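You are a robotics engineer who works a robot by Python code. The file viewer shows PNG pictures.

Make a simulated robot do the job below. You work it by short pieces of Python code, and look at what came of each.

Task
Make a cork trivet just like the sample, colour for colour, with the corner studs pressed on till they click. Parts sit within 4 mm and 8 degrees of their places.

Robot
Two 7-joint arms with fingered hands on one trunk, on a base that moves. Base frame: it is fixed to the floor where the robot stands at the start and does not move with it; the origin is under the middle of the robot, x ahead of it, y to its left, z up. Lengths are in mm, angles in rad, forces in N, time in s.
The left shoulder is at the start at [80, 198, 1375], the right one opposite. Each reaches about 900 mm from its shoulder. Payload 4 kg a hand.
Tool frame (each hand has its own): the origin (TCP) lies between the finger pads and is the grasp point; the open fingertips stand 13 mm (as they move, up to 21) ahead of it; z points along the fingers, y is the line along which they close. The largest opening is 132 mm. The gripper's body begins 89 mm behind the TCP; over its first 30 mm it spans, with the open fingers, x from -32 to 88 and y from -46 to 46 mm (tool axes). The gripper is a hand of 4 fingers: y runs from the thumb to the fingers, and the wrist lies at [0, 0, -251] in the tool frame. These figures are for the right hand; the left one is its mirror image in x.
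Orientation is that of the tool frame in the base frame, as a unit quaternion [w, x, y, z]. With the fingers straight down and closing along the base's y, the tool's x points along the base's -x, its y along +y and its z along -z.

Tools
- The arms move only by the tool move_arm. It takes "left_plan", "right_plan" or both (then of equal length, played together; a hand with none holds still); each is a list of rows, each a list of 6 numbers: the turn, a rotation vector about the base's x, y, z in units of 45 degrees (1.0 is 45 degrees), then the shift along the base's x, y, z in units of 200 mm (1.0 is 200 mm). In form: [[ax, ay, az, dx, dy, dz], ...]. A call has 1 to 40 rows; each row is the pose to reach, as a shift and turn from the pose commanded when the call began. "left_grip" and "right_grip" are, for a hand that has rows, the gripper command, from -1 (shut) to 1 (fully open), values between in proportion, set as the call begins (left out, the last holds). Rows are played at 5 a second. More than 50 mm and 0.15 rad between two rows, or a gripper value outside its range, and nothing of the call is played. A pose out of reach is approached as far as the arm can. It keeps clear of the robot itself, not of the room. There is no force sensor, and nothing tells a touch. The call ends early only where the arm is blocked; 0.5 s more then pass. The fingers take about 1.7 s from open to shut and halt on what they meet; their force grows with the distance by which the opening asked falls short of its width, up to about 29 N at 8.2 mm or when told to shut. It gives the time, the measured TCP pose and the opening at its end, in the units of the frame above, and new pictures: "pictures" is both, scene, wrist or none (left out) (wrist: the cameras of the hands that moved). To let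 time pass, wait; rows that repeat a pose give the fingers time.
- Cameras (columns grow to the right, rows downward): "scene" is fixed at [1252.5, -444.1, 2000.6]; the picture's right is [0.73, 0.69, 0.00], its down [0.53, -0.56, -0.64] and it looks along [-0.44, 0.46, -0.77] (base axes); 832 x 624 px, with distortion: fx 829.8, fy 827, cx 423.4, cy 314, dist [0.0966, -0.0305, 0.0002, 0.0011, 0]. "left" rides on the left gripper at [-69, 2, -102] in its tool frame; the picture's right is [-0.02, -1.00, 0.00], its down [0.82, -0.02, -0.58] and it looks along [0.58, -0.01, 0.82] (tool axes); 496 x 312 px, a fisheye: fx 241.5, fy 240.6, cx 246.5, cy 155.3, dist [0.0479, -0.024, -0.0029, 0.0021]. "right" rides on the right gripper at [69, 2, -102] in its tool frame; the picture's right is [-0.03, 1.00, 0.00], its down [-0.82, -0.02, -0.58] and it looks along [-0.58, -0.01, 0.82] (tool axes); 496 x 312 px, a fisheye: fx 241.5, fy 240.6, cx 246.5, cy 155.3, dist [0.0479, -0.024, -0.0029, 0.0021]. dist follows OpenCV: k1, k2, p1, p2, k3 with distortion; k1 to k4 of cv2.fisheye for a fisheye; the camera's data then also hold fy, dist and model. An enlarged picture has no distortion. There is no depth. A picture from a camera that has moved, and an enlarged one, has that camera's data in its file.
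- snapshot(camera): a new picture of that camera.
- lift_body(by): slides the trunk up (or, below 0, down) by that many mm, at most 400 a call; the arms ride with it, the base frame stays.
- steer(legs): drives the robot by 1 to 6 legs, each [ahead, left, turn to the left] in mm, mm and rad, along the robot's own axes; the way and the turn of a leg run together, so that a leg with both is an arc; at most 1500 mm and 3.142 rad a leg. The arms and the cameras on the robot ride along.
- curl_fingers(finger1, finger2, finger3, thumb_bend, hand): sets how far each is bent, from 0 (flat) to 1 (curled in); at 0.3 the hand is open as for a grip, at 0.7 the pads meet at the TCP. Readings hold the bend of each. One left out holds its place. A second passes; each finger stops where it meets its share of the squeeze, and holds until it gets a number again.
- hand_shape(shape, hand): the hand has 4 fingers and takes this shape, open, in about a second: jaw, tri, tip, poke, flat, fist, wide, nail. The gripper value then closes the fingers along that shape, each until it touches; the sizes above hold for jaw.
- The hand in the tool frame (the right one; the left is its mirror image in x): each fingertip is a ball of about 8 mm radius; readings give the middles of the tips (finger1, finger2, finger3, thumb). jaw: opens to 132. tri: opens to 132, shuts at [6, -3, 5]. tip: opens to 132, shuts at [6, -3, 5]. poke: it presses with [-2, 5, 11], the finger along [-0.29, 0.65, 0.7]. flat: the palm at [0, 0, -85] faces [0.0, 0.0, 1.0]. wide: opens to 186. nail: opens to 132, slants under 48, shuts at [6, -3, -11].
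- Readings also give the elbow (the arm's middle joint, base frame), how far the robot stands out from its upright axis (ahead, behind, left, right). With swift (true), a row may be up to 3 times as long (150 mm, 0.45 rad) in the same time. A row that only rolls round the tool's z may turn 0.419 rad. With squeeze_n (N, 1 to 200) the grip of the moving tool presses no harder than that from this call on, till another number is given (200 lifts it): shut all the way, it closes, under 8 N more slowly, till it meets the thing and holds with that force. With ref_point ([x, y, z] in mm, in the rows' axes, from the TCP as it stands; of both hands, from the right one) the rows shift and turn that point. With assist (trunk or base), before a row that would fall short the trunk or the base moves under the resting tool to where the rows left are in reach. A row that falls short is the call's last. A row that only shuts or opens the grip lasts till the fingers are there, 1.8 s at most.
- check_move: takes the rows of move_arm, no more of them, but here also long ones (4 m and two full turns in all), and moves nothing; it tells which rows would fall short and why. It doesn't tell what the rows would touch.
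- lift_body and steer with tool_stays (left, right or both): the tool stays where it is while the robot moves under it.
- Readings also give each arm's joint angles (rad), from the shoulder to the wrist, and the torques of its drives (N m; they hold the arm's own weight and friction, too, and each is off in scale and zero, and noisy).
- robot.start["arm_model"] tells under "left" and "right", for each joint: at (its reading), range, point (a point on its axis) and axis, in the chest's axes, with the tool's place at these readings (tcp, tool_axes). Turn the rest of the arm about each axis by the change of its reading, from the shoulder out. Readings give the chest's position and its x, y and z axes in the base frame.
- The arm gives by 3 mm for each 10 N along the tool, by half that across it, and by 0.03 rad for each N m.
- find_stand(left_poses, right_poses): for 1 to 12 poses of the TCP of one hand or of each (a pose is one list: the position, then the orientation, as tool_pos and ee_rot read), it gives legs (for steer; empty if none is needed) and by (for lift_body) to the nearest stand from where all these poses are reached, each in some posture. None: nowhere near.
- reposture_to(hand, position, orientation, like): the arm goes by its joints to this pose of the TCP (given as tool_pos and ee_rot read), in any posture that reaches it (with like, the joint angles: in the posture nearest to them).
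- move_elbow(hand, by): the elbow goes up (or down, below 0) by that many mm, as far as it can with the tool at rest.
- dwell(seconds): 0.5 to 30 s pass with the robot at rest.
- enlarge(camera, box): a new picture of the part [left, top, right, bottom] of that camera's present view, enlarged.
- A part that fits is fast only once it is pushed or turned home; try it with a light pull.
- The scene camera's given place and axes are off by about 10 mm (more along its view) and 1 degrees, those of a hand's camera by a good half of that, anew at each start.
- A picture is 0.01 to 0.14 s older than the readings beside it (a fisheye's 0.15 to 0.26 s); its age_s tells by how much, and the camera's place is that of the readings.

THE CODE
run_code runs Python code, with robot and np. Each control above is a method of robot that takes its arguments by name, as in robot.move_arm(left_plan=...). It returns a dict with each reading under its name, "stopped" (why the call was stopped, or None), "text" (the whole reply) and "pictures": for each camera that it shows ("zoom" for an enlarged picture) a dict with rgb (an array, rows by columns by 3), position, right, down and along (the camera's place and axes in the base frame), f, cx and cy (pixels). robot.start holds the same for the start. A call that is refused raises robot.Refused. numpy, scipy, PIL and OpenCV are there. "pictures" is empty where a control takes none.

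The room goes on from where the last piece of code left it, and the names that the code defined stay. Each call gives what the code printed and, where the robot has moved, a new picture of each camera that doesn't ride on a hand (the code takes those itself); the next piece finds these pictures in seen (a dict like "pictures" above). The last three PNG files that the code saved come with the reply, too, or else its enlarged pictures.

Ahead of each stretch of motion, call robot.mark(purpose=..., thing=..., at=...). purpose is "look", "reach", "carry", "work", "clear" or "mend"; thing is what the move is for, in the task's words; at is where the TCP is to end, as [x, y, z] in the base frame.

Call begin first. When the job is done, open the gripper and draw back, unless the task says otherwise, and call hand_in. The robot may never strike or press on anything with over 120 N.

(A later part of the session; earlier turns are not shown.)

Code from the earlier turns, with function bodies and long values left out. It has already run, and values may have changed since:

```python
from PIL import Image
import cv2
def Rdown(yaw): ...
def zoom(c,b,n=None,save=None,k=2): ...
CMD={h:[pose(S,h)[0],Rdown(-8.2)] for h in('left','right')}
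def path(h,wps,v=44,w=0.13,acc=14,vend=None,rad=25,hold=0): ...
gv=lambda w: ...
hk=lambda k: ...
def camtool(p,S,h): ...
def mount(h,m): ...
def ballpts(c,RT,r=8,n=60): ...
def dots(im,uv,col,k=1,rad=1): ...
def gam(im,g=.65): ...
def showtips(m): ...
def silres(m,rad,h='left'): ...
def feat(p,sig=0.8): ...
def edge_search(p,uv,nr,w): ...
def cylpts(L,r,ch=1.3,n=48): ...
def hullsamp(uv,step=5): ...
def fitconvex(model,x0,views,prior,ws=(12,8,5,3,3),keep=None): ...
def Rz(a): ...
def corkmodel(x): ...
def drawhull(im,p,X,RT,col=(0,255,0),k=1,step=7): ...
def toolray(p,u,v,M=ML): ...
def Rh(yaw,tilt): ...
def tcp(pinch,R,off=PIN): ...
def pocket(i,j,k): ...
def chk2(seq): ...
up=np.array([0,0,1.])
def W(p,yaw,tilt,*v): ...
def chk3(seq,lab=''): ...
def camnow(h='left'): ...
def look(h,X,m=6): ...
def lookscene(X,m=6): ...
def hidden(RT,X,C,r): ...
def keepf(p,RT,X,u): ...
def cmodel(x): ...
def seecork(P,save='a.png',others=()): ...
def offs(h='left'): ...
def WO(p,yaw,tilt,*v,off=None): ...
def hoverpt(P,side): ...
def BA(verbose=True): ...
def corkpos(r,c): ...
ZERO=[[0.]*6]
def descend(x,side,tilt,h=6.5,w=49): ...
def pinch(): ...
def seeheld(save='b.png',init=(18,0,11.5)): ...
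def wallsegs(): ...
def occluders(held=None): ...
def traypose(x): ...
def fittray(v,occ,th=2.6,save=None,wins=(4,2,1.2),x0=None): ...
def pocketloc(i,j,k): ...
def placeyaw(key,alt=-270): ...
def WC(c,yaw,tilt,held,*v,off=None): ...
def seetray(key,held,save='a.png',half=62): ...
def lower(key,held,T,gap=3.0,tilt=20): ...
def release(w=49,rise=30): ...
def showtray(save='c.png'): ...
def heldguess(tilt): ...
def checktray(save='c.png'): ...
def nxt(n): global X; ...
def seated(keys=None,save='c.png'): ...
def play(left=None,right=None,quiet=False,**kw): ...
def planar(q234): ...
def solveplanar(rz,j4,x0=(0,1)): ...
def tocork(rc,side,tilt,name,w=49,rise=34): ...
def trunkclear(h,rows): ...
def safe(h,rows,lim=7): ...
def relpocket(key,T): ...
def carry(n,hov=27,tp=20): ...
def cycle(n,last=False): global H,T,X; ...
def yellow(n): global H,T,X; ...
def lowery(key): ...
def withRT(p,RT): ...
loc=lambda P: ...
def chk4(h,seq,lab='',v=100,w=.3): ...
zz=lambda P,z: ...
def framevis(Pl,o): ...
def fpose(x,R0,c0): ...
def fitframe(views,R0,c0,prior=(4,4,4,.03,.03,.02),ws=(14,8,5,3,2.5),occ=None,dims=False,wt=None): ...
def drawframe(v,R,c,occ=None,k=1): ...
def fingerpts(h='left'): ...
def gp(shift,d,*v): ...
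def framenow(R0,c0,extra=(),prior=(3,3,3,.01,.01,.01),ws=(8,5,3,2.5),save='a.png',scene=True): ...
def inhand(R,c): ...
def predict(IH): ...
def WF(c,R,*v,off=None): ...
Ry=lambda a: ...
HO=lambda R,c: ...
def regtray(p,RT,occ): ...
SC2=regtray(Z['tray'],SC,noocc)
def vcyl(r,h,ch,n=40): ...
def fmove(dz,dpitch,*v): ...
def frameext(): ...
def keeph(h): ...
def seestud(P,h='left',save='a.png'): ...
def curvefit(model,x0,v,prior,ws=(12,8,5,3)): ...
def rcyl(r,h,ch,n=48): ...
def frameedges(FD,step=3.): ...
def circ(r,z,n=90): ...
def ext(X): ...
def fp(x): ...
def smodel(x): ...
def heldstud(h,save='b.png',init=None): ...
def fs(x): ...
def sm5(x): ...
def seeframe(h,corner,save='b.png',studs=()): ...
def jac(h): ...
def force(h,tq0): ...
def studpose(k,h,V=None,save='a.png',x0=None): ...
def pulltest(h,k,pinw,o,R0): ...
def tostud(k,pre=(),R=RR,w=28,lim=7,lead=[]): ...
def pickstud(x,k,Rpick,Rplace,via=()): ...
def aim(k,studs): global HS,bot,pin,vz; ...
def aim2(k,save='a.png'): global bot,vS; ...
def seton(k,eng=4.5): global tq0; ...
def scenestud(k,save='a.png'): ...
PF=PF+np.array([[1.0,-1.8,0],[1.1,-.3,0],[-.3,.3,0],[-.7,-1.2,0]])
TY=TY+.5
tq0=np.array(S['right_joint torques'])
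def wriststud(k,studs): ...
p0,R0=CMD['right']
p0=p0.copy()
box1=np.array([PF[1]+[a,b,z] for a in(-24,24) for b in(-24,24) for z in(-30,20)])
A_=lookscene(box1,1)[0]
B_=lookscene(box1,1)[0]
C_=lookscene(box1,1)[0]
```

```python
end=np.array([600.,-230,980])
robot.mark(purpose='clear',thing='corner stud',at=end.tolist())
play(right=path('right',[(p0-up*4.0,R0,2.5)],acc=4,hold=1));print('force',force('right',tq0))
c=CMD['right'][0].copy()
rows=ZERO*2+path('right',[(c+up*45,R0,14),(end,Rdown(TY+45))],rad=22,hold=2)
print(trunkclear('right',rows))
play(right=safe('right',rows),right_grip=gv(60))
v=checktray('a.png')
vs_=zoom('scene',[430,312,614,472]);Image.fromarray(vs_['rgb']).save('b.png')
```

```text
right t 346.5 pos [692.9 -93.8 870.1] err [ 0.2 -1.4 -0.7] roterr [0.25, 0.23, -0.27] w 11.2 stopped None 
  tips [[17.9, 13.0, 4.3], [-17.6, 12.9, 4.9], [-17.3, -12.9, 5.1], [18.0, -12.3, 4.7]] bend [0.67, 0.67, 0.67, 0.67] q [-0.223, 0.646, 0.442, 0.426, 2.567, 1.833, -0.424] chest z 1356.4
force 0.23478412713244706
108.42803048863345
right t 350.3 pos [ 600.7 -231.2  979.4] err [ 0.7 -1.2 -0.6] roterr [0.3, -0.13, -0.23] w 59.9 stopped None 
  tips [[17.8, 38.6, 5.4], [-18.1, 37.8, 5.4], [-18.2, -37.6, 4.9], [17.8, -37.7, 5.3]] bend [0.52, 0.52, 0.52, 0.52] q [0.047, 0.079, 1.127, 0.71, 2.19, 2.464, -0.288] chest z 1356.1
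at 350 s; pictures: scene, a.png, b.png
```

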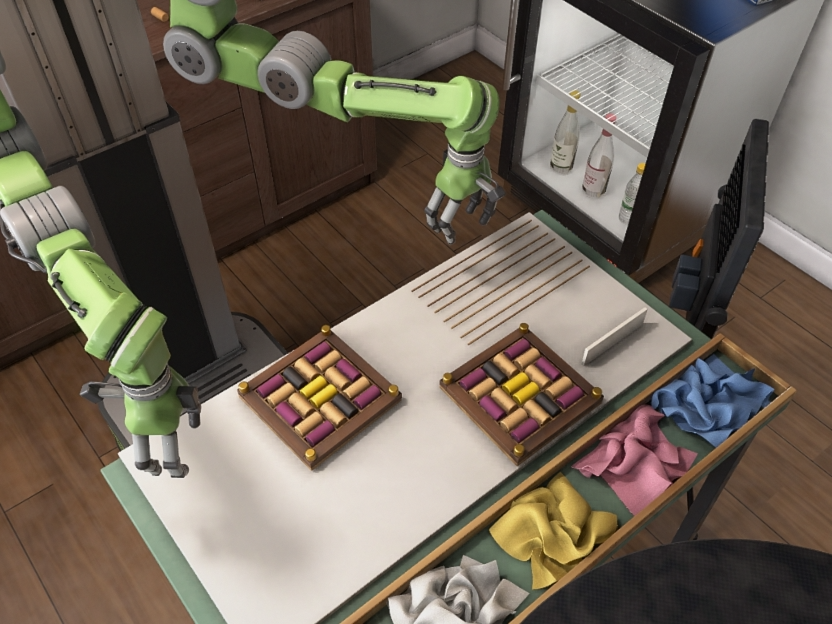

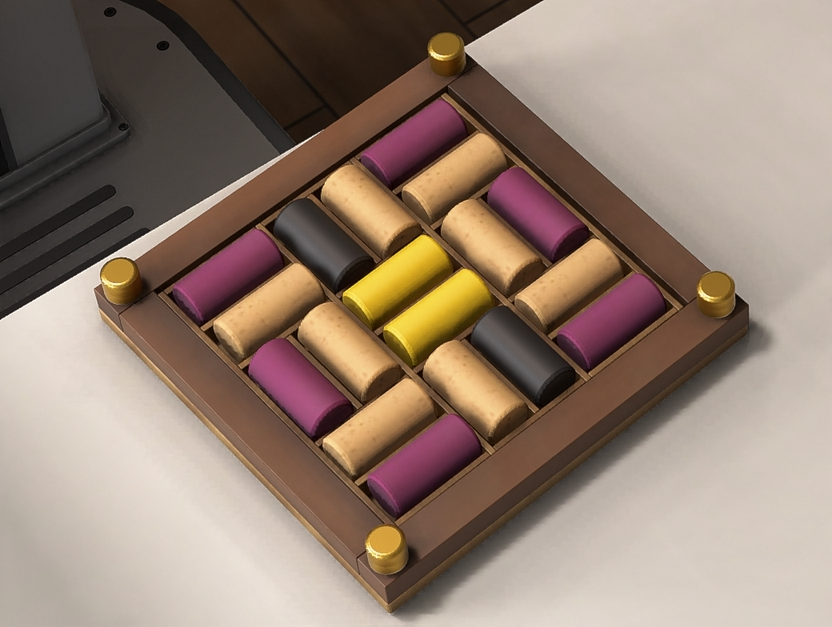

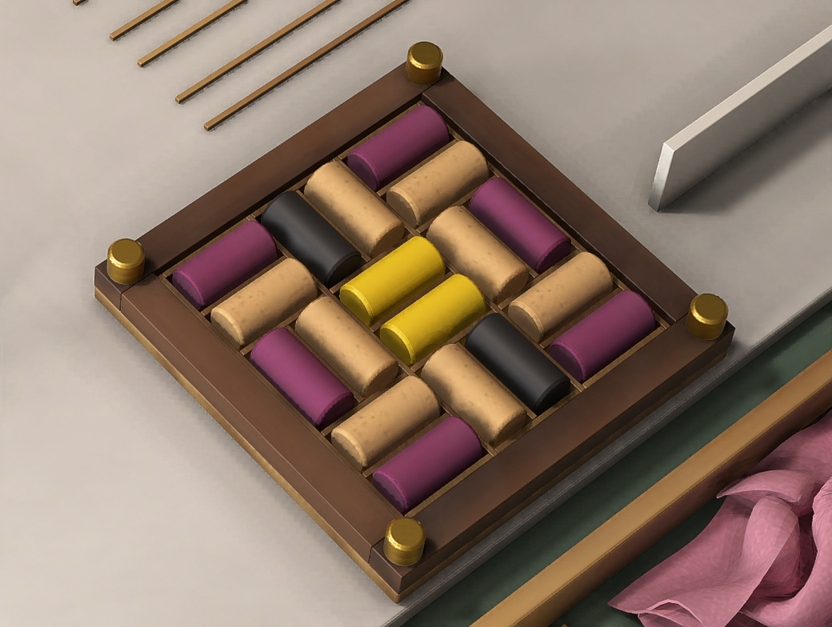

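```python
ims=[]
for k in range(4):
    vk=lookscene(np.array([PF[k]+[a,b,z] for a in(-18,18) for b in(-18,18) for z in(-28,12)]),1)
    y,q=fitconvex(lambda y:rcyl(8,13.7,1.6)+y,PF[k]+up*5,[(vk[0],SC2)],[.6,.6,3],ws=(30,14,9,6,4));print(k,(y-[*PF[k][:2],854.8]).round(1).tolist(),q)
    ims.append(cv2.resize(gam(vk[0]['rgb'],.7),(400,301)))
ims2=[]
for u,w in[(447,379),(518,452),(597,394),(524,329)]:
    ims2.append(cv2.resize(gam(zoom('scene',[u-22,w-14,u+22,w+19])['rgb'],.7),(400,301)))
Image.fromarray(np.vstack([np.hstack(ims),np.hstack(ims2)])).save('a.png')
now=robot.snapshot(camera='scene')['pictures']['scene']['rgb']
Image.fromarray(np.hstack([robot.start['pictures']['scene']['rgb'],now])).save('b.png')
```

```text
0 [-8.2, 4.4, 0.4] (0.27, 0.87, 109)
1 [-0.1, 0.5, 12.3] (0.4, 0.73, 110)
2 [-8.6, 8.4, -4.4] (0.44, 0.85, 107)
3 [-9.1, 6.6, -0.9] (0.45, 0.82, 107)
at 350 s; pictures: a.png, b.png
```

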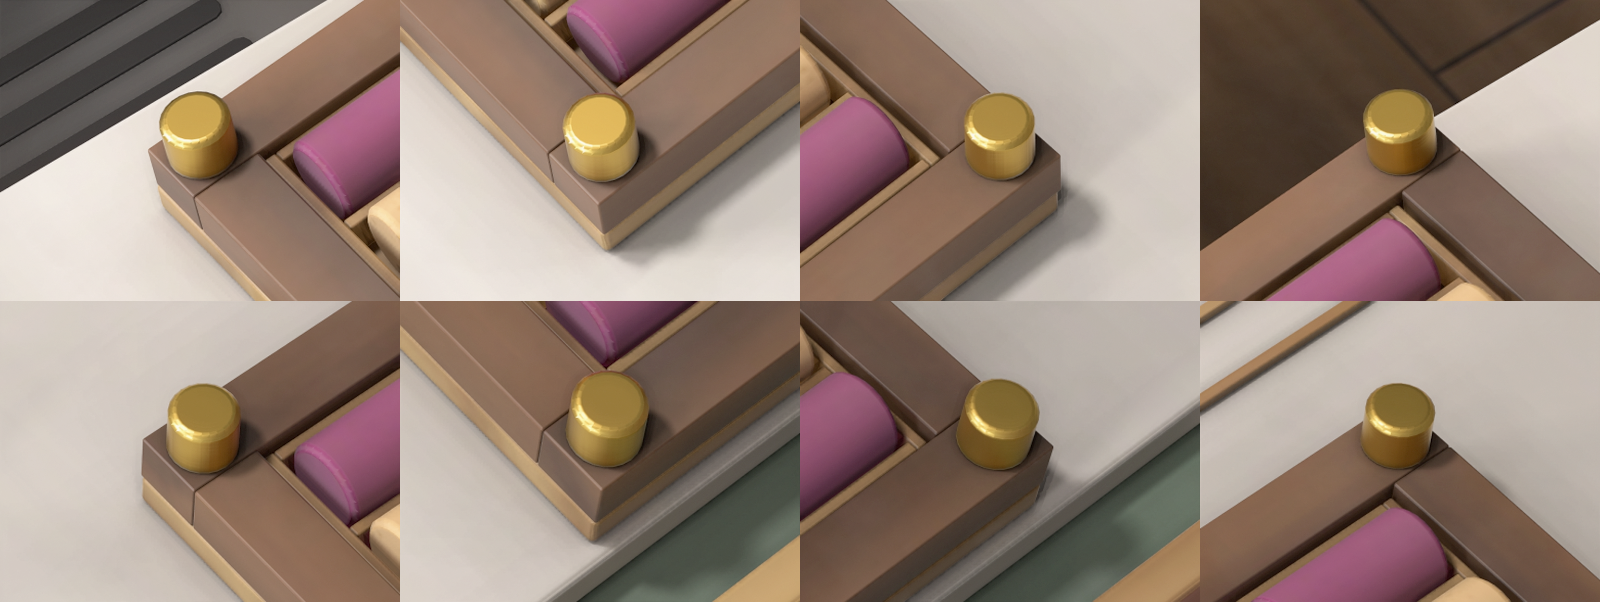

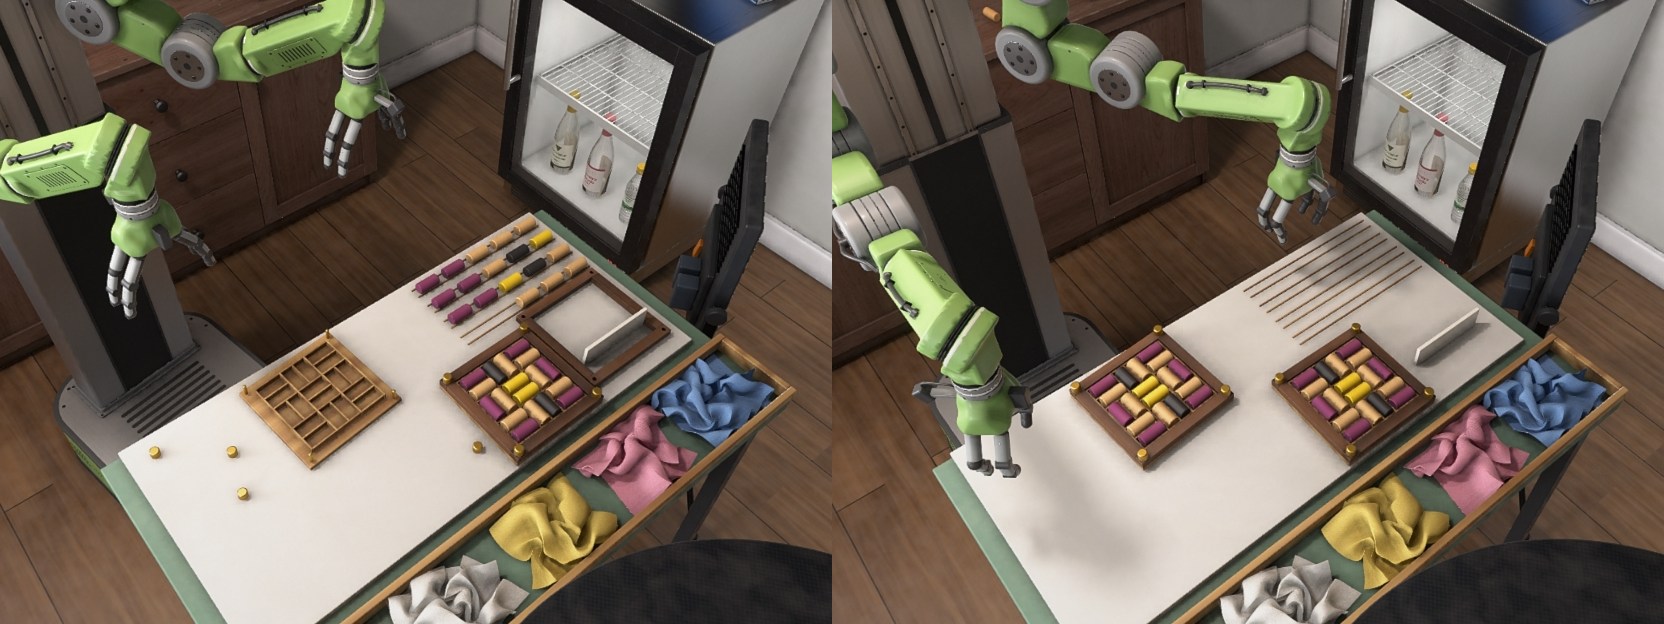

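```python
for k in range(4):
    vk=lookscene(np.array([PF[k]+[a,b,z] for a in(-18,18) for b in(-18,18) for z in(-28,12)]),1)
    ray=PF[k]-SC2[1];s=np.cross(ray,up);s/=np.linalg.norm(s)
    y,q=fitconvex(lambda y:rcyl(8,13.7,1.6)+PF[k]+s*y[0]+up*y[1],np.array([0.,5]),[(vk[0],SC2)],[2,3],ws=(30,14,9,6,4))
    print(k,'sideways',round(y[0],1),'top over frame',round(y[1]+PF[k][2]-854.8,1),q)
```

```text
0 sideways 0.0 top over frame 12.9 (0.47, 0.72, 110)
1 sideways 0.4 top over frame 13.0 (0.45, 0.74, 110)
2 sideways -0.1 top over frame 13.1 (0.4, 0.85, 109)
3 sideways -0.3 top over frame 13.2 (0.68, 0.67, 108)
at 350 s; pictures: 627_zoom.png, 628_zoom.png, 629_zoom.png
```

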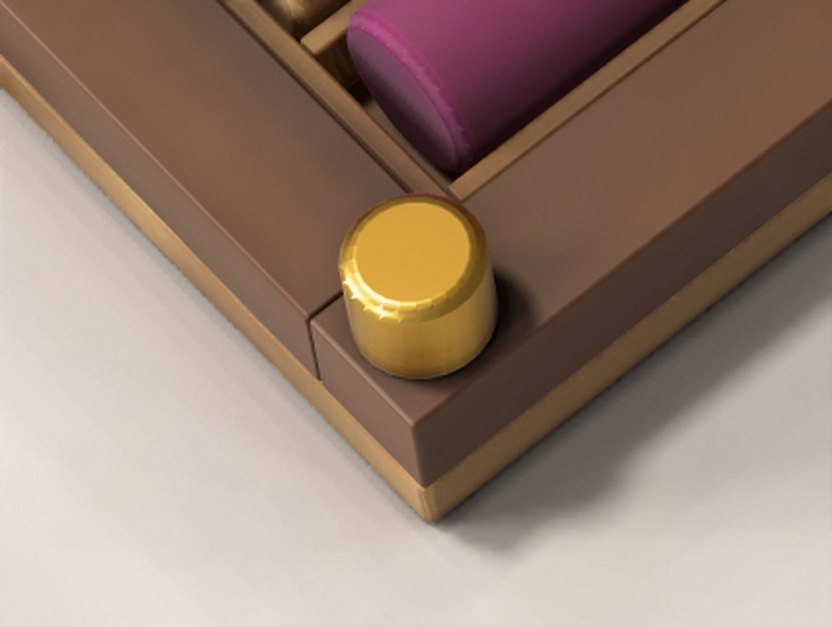

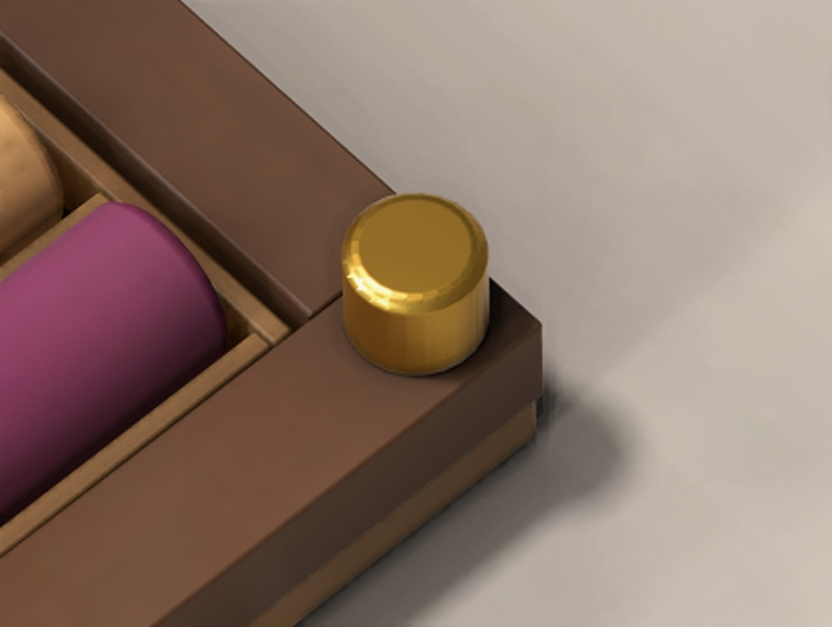

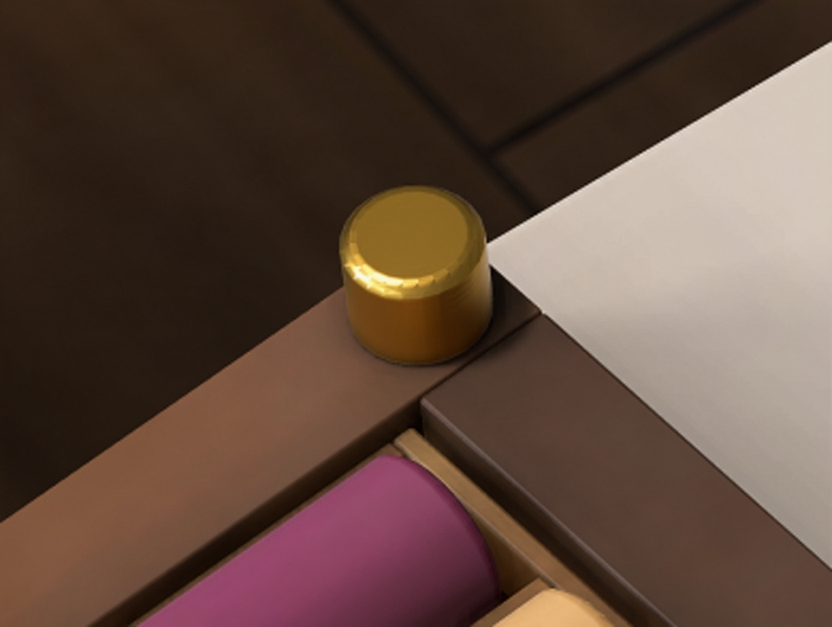

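Request:
hand_in()

```text
Handed in.
```

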